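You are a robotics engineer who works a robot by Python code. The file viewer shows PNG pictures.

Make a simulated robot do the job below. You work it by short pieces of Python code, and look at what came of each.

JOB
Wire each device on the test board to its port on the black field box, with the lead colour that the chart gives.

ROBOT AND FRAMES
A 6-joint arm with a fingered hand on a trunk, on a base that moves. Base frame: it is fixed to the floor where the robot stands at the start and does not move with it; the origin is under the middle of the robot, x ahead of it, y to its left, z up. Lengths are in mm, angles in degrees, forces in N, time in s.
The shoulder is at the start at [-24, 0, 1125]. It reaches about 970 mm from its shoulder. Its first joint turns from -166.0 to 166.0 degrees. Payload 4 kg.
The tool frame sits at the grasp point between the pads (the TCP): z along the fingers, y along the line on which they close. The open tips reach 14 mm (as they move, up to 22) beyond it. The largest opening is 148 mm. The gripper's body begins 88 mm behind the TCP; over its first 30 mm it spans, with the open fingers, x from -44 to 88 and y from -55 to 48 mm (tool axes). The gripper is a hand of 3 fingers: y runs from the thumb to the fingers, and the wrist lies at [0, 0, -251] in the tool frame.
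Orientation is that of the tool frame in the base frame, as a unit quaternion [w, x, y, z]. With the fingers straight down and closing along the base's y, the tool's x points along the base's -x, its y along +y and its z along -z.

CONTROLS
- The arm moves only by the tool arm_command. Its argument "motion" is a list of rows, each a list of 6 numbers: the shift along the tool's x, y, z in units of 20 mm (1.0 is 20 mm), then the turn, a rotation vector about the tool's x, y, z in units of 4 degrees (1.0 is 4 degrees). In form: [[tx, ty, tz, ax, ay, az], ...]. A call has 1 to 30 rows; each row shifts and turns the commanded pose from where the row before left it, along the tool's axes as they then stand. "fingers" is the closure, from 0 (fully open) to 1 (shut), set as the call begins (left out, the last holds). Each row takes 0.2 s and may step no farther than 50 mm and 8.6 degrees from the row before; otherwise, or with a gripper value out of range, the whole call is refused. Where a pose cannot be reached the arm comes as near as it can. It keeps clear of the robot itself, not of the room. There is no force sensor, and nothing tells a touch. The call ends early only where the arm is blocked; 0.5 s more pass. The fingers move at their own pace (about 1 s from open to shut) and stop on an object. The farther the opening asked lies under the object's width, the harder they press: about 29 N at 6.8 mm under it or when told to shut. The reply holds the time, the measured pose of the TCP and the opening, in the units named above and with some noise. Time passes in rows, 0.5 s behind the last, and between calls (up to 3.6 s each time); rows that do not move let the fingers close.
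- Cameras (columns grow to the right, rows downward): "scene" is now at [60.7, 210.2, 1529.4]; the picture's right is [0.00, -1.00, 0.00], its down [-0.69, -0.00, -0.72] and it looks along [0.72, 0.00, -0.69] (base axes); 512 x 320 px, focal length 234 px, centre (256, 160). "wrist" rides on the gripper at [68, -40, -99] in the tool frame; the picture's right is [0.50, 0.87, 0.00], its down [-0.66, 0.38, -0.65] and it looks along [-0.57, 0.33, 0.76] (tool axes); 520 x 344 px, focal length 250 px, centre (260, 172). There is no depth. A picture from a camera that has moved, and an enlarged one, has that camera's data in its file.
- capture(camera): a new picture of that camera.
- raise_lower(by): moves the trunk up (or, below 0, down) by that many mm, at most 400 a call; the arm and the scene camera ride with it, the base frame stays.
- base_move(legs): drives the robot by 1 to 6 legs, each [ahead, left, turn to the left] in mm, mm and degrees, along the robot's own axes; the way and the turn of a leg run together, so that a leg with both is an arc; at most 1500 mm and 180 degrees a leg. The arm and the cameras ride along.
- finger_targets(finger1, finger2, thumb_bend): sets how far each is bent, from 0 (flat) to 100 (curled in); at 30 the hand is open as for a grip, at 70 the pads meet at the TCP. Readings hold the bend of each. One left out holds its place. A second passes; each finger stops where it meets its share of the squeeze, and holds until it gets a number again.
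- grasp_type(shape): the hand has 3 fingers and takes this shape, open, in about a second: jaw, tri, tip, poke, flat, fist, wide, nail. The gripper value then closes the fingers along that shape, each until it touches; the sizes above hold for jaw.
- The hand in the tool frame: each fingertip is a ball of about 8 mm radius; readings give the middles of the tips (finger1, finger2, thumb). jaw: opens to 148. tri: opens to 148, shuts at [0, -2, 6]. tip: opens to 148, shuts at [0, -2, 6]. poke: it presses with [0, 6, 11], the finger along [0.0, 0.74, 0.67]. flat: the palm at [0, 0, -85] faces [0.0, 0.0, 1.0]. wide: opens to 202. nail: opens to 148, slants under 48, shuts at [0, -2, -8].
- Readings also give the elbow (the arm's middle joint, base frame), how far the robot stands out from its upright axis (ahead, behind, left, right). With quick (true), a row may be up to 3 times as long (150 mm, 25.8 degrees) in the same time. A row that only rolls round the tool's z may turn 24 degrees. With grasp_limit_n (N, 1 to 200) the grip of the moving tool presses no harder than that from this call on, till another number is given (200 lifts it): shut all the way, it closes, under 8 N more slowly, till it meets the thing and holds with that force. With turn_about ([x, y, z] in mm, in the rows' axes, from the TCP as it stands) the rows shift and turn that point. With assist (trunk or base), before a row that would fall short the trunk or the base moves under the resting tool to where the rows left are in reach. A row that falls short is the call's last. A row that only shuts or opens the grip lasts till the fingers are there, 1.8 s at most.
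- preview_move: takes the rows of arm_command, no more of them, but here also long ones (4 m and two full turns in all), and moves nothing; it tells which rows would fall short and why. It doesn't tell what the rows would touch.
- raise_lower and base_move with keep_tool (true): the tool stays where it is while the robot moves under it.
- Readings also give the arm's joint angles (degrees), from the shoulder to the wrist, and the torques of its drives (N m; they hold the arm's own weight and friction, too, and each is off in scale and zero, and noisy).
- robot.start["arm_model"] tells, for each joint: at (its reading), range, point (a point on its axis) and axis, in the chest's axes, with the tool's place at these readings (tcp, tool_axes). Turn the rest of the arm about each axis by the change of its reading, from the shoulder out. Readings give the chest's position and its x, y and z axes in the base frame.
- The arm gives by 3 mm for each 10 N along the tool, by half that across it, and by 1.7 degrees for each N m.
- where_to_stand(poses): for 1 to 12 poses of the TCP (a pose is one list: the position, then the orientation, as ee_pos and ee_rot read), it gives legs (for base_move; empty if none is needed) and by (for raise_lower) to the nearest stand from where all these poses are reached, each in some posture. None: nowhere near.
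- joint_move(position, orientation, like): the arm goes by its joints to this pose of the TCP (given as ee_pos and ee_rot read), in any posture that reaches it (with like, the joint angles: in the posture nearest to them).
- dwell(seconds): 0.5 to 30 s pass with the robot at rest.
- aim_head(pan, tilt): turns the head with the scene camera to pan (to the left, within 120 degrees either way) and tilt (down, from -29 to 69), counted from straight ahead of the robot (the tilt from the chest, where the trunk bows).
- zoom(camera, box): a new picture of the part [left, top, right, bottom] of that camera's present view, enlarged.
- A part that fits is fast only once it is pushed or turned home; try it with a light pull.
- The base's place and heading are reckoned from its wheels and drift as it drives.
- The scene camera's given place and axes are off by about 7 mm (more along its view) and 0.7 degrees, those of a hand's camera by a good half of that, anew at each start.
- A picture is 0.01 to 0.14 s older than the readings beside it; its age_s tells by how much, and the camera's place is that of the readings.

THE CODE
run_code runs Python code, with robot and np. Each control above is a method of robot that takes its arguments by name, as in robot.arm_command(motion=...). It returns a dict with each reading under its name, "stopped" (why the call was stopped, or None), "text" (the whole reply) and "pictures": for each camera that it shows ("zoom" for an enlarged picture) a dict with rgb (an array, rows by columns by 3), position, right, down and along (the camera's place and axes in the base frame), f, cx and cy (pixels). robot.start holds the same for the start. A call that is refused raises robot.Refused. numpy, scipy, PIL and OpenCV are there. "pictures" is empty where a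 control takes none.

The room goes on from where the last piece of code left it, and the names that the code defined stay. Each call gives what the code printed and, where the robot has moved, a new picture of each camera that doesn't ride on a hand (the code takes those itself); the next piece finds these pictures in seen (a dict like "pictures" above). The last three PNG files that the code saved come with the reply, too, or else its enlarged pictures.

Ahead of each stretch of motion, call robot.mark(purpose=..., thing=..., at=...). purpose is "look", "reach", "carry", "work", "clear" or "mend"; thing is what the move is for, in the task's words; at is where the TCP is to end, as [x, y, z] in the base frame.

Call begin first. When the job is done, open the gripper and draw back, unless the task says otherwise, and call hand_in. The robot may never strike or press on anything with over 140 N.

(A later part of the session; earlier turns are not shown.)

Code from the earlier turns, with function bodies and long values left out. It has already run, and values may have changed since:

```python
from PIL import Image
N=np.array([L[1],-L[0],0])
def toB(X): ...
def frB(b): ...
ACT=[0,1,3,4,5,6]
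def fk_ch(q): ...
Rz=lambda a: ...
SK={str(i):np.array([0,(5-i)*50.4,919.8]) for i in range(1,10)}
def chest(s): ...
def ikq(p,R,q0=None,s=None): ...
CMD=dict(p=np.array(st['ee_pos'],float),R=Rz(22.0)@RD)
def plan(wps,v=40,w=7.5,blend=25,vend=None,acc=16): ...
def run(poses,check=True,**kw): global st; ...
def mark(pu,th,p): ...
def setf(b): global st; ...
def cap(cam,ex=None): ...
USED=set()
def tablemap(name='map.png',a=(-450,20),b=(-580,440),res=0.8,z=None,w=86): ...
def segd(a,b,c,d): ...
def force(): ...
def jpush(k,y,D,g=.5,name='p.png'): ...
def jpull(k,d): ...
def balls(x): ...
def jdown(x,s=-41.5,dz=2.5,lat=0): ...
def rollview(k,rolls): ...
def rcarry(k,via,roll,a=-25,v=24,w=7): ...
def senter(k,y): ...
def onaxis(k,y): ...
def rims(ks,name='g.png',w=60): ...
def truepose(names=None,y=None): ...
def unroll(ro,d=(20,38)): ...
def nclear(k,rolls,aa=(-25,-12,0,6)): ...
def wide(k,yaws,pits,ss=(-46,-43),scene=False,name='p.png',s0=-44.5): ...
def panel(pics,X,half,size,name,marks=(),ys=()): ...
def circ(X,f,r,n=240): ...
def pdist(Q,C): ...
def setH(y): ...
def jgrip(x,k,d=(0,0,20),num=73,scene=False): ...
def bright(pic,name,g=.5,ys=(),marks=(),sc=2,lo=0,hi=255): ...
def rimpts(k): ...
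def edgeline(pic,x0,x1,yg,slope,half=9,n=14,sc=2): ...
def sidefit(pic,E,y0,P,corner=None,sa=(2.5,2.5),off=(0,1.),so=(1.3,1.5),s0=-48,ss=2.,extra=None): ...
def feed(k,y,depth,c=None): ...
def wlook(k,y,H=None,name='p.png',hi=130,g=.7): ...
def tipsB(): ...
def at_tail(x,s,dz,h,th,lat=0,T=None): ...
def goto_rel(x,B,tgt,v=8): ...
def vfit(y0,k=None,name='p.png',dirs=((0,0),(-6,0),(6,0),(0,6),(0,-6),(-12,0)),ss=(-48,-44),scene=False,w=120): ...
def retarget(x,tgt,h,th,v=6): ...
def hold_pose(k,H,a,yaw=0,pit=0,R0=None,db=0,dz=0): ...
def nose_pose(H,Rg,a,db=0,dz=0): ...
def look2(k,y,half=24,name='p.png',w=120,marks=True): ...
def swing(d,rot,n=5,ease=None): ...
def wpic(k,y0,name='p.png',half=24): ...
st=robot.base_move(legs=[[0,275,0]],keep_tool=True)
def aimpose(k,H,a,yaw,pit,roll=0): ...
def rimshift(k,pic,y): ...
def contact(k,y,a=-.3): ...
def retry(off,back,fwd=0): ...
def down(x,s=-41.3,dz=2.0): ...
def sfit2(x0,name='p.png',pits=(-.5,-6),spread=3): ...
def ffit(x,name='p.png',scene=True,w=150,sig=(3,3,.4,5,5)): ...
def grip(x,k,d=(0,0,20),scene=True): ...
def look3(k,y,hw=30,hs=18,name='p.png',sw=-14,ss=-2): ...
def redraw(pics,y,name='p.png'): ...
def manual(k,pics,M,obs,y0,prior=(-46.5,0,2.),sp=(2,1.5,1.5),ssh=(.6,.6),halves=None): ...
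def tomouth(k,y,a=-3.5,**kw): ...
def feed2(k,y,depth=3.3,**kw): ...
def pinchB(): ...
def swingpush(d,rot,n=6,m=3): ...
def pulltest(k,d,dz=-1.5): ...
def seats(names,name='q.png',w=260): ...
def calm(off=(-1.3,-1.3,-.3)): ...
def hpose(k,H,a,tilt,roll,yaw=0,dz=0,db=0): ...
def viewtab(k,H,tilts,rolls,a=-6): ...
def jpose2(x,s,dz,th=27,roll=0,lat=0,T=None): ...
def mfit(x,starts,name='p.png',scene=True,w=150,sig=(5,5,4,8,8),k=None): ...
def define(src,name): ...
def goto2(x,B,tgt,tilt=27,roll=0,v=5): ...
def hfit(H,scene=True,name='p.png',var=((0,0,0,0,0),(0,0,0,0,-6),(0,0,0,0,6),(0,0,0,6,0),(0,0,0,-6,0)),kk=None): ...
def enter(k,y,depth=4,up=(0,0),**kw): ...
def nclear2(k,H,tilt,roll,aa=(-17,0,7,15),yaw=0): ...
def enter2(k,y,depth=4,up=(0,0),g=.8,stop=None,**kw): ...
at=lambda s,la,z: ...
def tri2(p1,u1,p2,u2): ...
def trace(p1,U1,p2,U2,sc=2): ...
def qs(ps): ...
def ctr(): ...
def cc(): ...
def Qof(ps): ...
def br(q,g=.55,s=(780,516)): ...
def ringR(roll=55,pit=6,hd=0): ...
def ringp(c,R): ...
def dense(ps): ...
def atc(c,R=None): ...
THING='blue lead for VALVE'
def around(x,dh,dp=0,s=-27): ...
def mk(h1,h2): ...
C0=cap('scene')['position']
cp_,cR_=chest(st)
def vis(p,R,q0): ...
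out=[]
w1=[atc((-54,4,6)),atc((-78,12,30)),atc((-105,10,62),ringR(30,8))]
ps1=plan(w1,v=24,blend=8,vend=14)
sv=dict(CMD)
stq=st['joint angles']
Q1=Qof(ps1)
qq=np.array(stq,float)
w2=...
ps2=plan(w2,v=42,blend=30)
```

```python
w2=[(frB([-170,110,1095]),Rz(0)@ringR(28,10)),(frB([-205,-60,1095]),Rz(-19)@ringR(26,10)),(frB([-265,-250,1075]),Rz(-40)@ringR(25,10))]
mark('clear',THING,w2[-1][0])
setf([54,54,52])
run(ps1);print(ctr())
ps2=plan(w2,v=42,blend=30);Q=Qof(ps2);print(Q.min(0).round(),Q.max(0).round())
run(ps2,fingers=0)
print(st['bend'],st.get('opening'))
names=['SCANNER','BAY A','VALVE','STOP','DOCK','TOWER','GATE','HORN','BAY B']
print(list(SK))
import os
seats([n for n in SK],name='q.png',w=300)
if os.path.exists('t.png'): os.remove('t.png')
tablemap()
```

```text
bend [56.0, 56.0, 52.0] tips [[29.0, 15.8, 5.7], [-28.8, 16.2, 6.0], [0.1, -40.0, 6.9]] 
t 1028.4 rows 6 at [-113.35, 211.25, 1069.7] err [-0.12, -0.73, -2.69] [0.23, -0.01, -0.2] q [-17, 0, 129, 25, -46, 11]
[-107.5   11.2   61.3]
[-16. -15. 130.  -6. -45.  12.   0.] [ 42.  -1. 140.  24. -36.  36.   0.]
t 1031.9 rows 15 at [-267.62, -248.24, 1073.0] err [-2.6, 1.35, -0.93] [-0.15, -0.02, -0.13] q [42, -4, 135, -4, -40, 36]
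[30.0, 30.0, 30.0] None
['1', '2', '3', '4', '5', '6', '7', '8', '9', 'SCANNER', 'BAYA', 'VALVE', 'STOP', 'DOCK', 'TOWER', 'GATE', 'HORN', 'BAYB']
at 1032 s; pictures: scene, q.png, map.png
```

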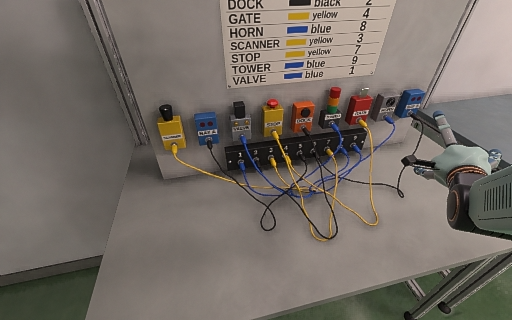

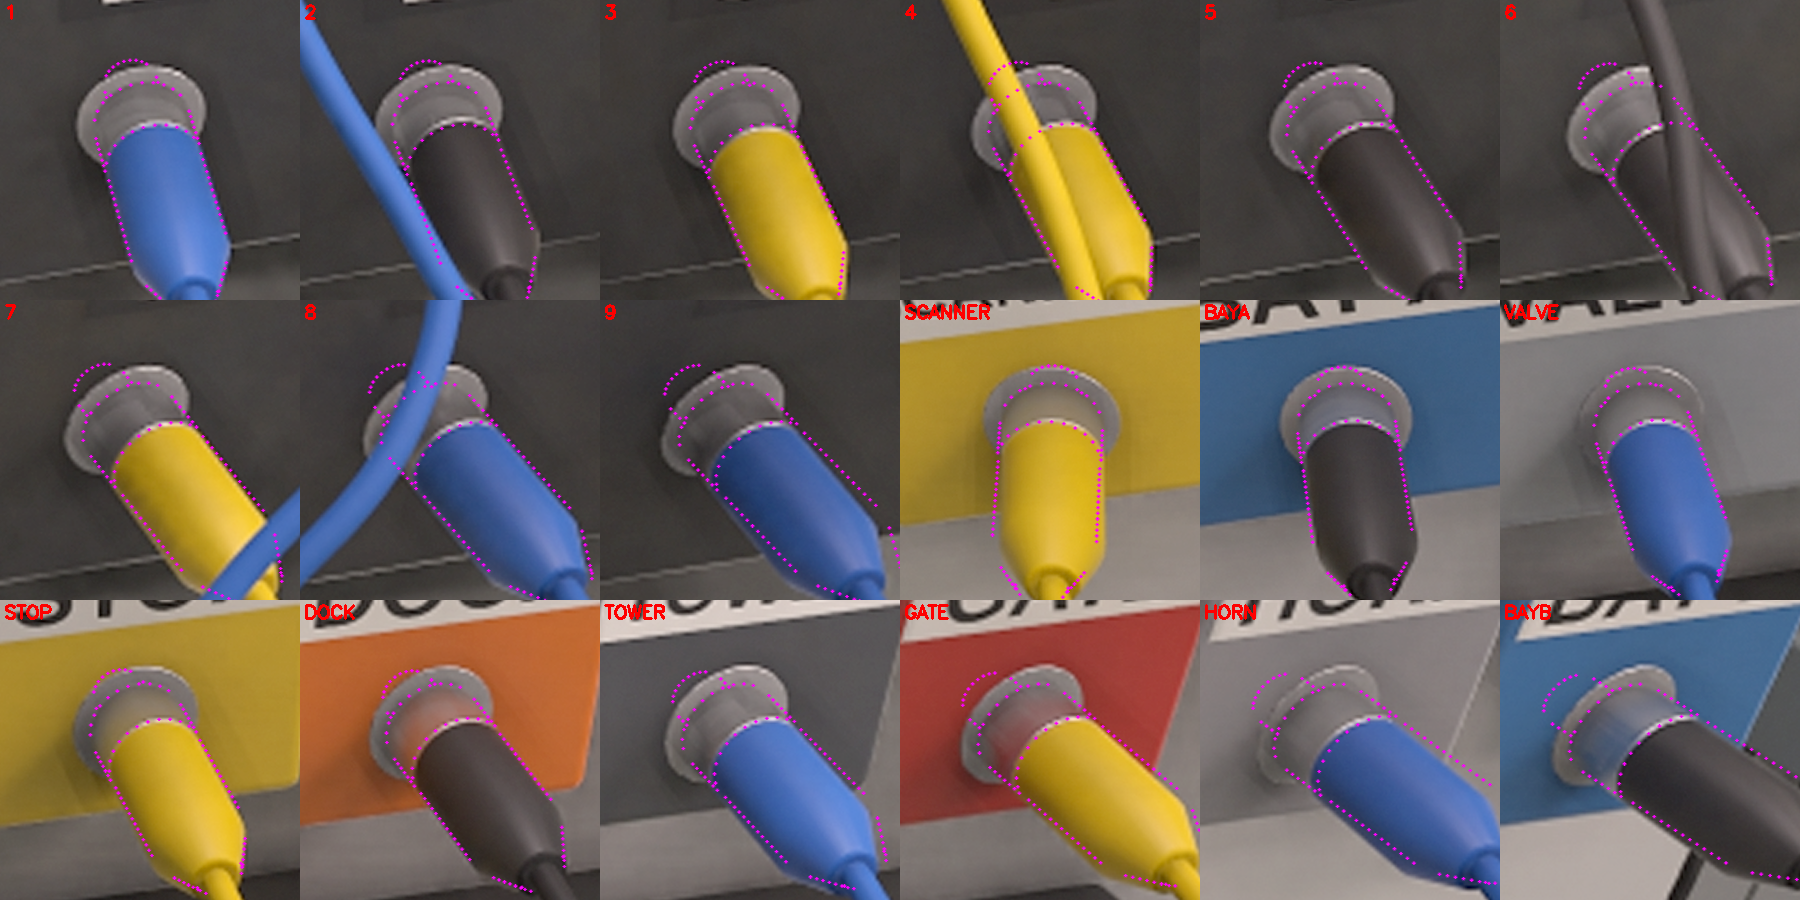

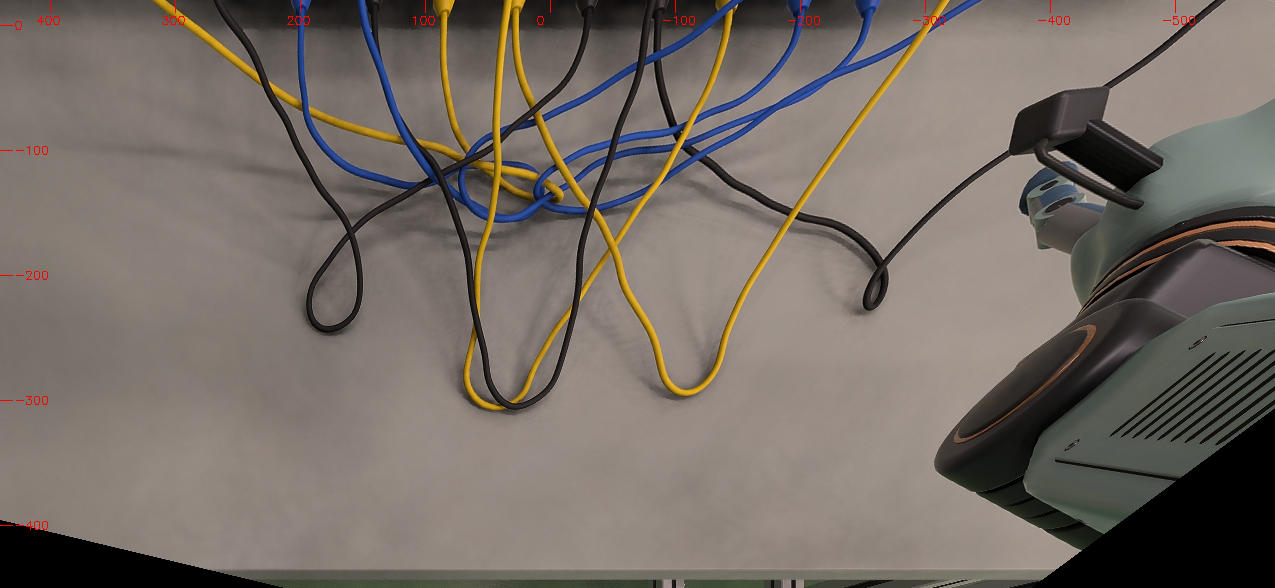

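```python
def zz(box,s): 
    r=robot.zoom(camera='scene',box=box);return np.array(Image.fromarray(np.asarray(r['pictures']['zoom']['rgb'])).resize(s,Image.LANCZOS))
Image.fromarray(zz([205,0,395,100],(1140,600))).save('p.png')
rows=[]
for y0 in (135,180):
    rows.append(np.hstack([zz([x0,y0,x0+72,y0+45],(640,400)) for x0 in (225,297,369)]))
Image.fromarray(np.vstack(rows)).save('q.png')
Image.fromarray(np.hstack([zz([150,80,290,167],(900,560)),zz([290,75,430,162],(900,560))])).save('r.png')
```

```text
at 1032 s; pictures: p.png, q.png, r.png
```

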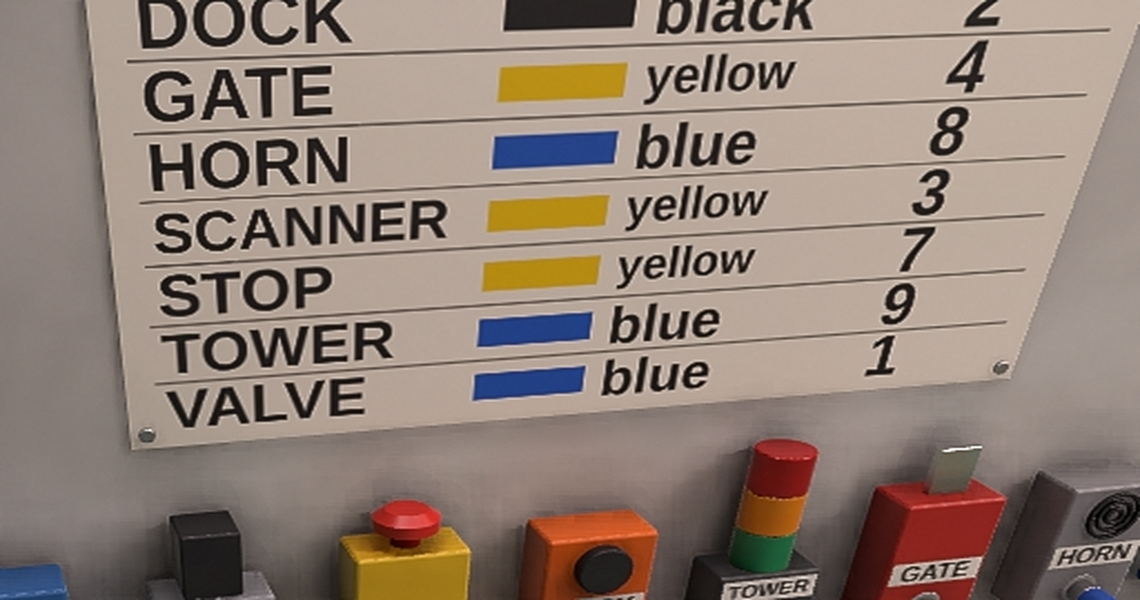

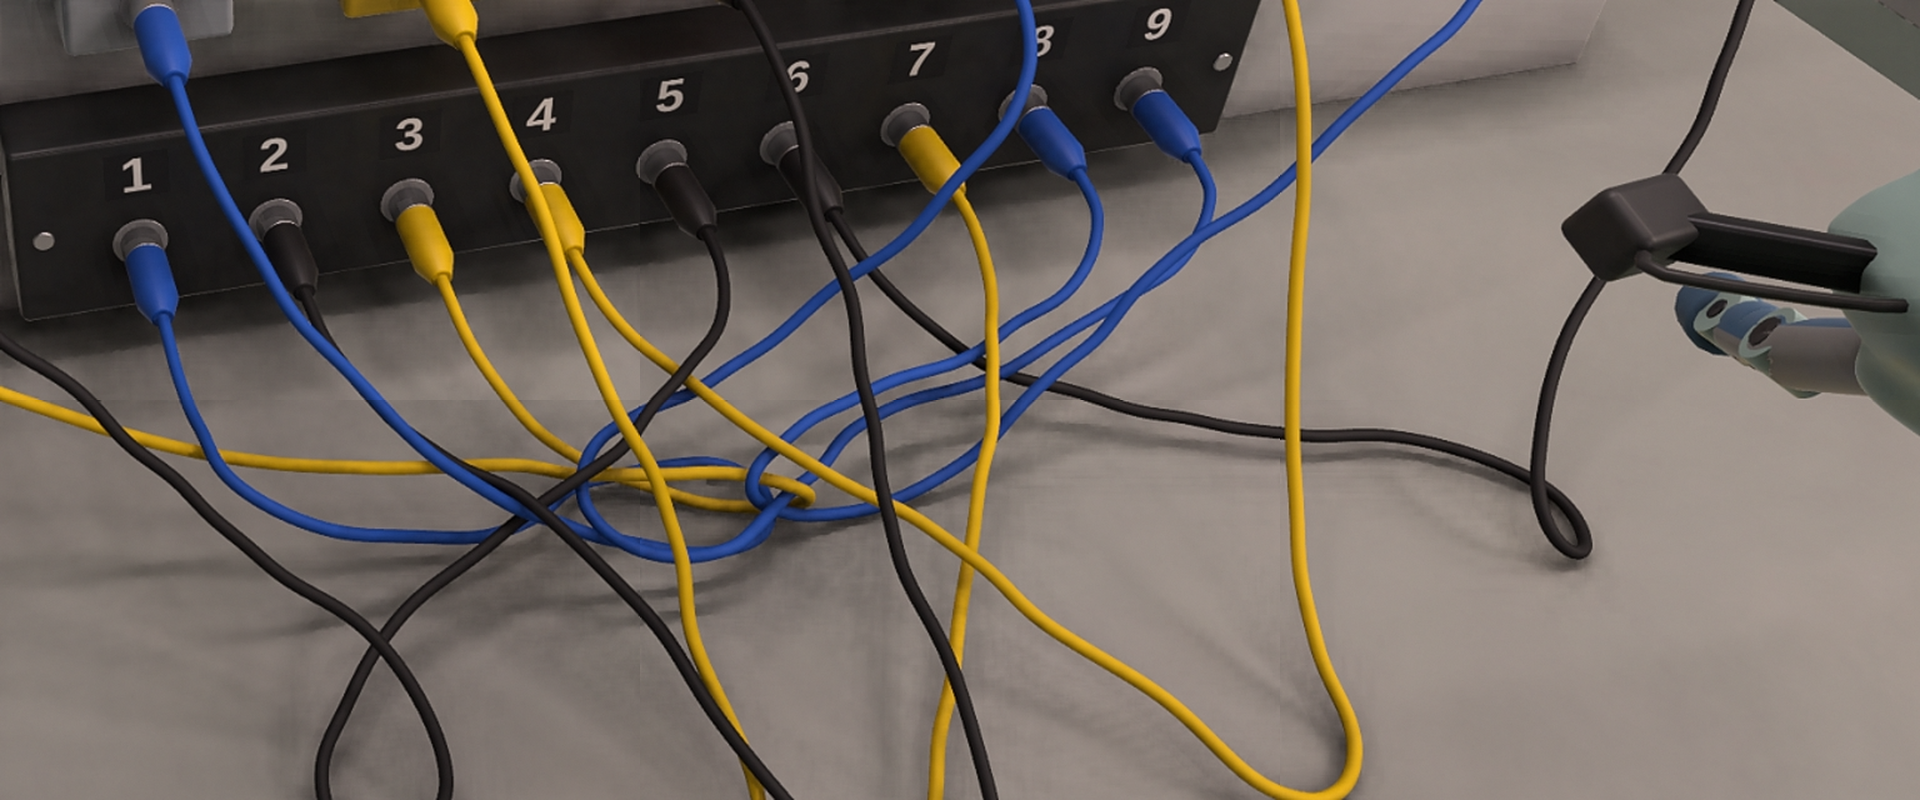

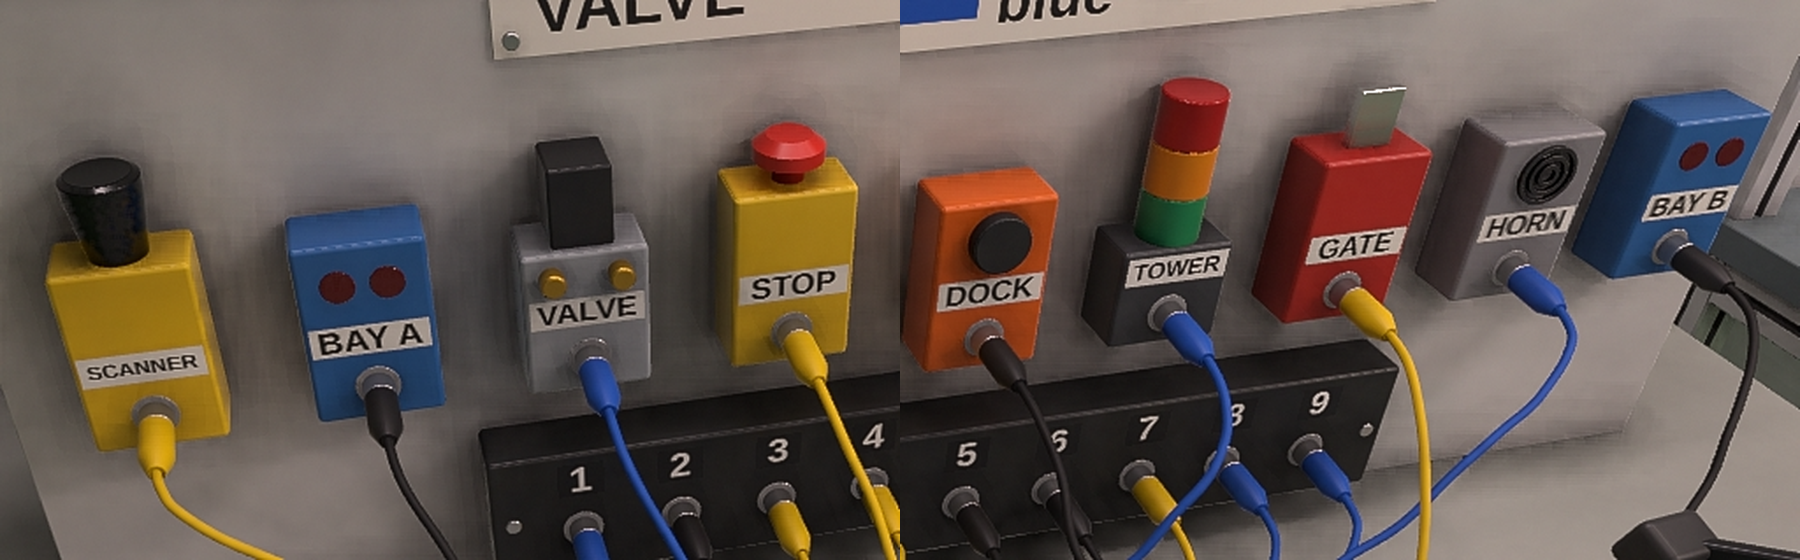

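```python
a=zz([338,153,372,174],(900,560))
p,R,ex,ks=truepose()
W=cap('wrist');b=np.array(Image.fromarray(np.asarray(W['rgb'])).resize((846,560)))
Image.fromarray(np.hstack([a,b])).save('p.png')
print(st['text'][:600])
```

```text
t: 1031.9
ee_pos: [522.1, 46.8, 1073.0]
ee_rot: [0.428, 0.702, 0.304, 0.481]
width: 147.6
shape: nail
bend: [30.0, 30.0, 30.0]
fingertips: [[71.5, 40.7, 6.0], [-70.9, 41.2, 6.3], [0.5, -82.7, 6.6]]
joint angles: [42.4, -3.8, 0.0, 134.7, -4.3, -40.1, 35.6]
joint torques: [0.61, -8.96, -1.04, -7.29, 0.19, -0.98, 0.07]
elbow: [62.2, 241.1, 1352.8]
joints allow a turn about the tool's z of: [130.0, -200.0]
trunk travel left (down, up): [-136.0, 181.0]
robot x, y, heading: [6.1, 231.9, 22.1]
stands out: [460.0, 317.0, 353.0, 440.0]
chest position: [-49.2, 205.1, 993.7]
chest axes: [[0.9083, 0.3666,
at 1032 s; pictures: p.png
```

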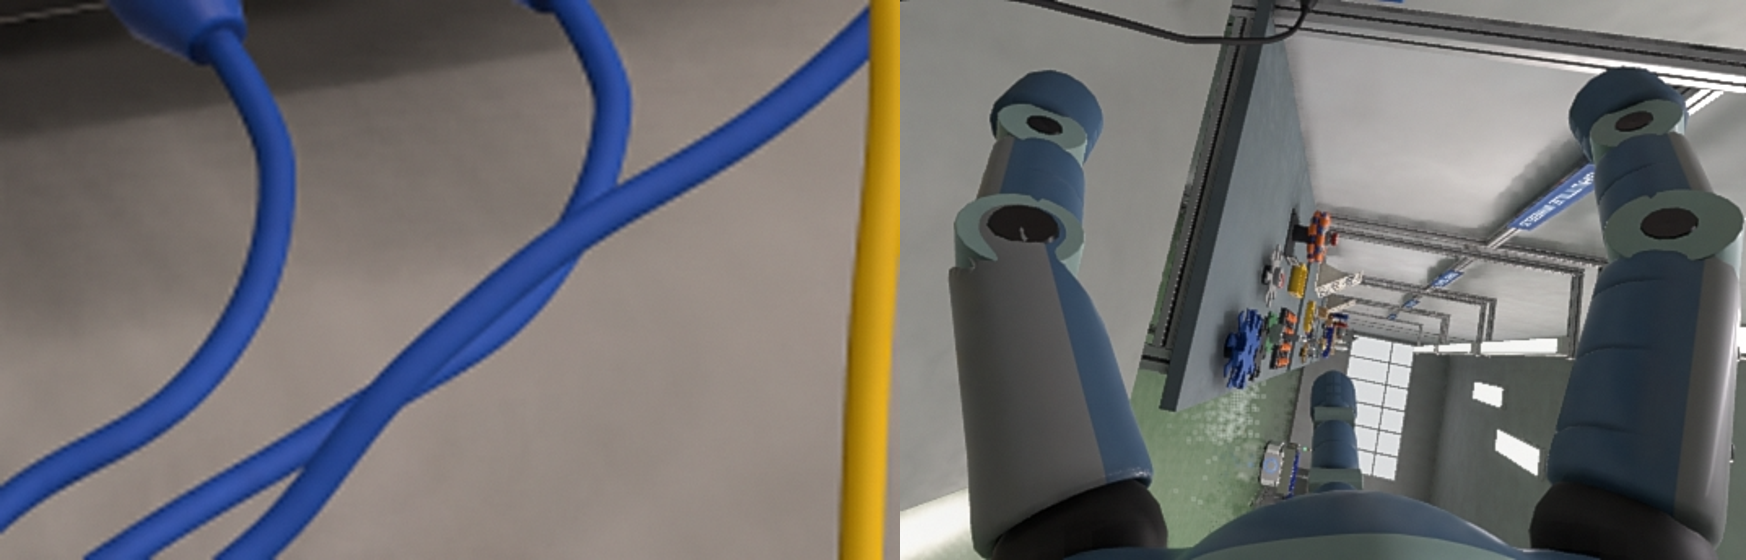

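Request:
hand_in()

```text
Handed in.
```

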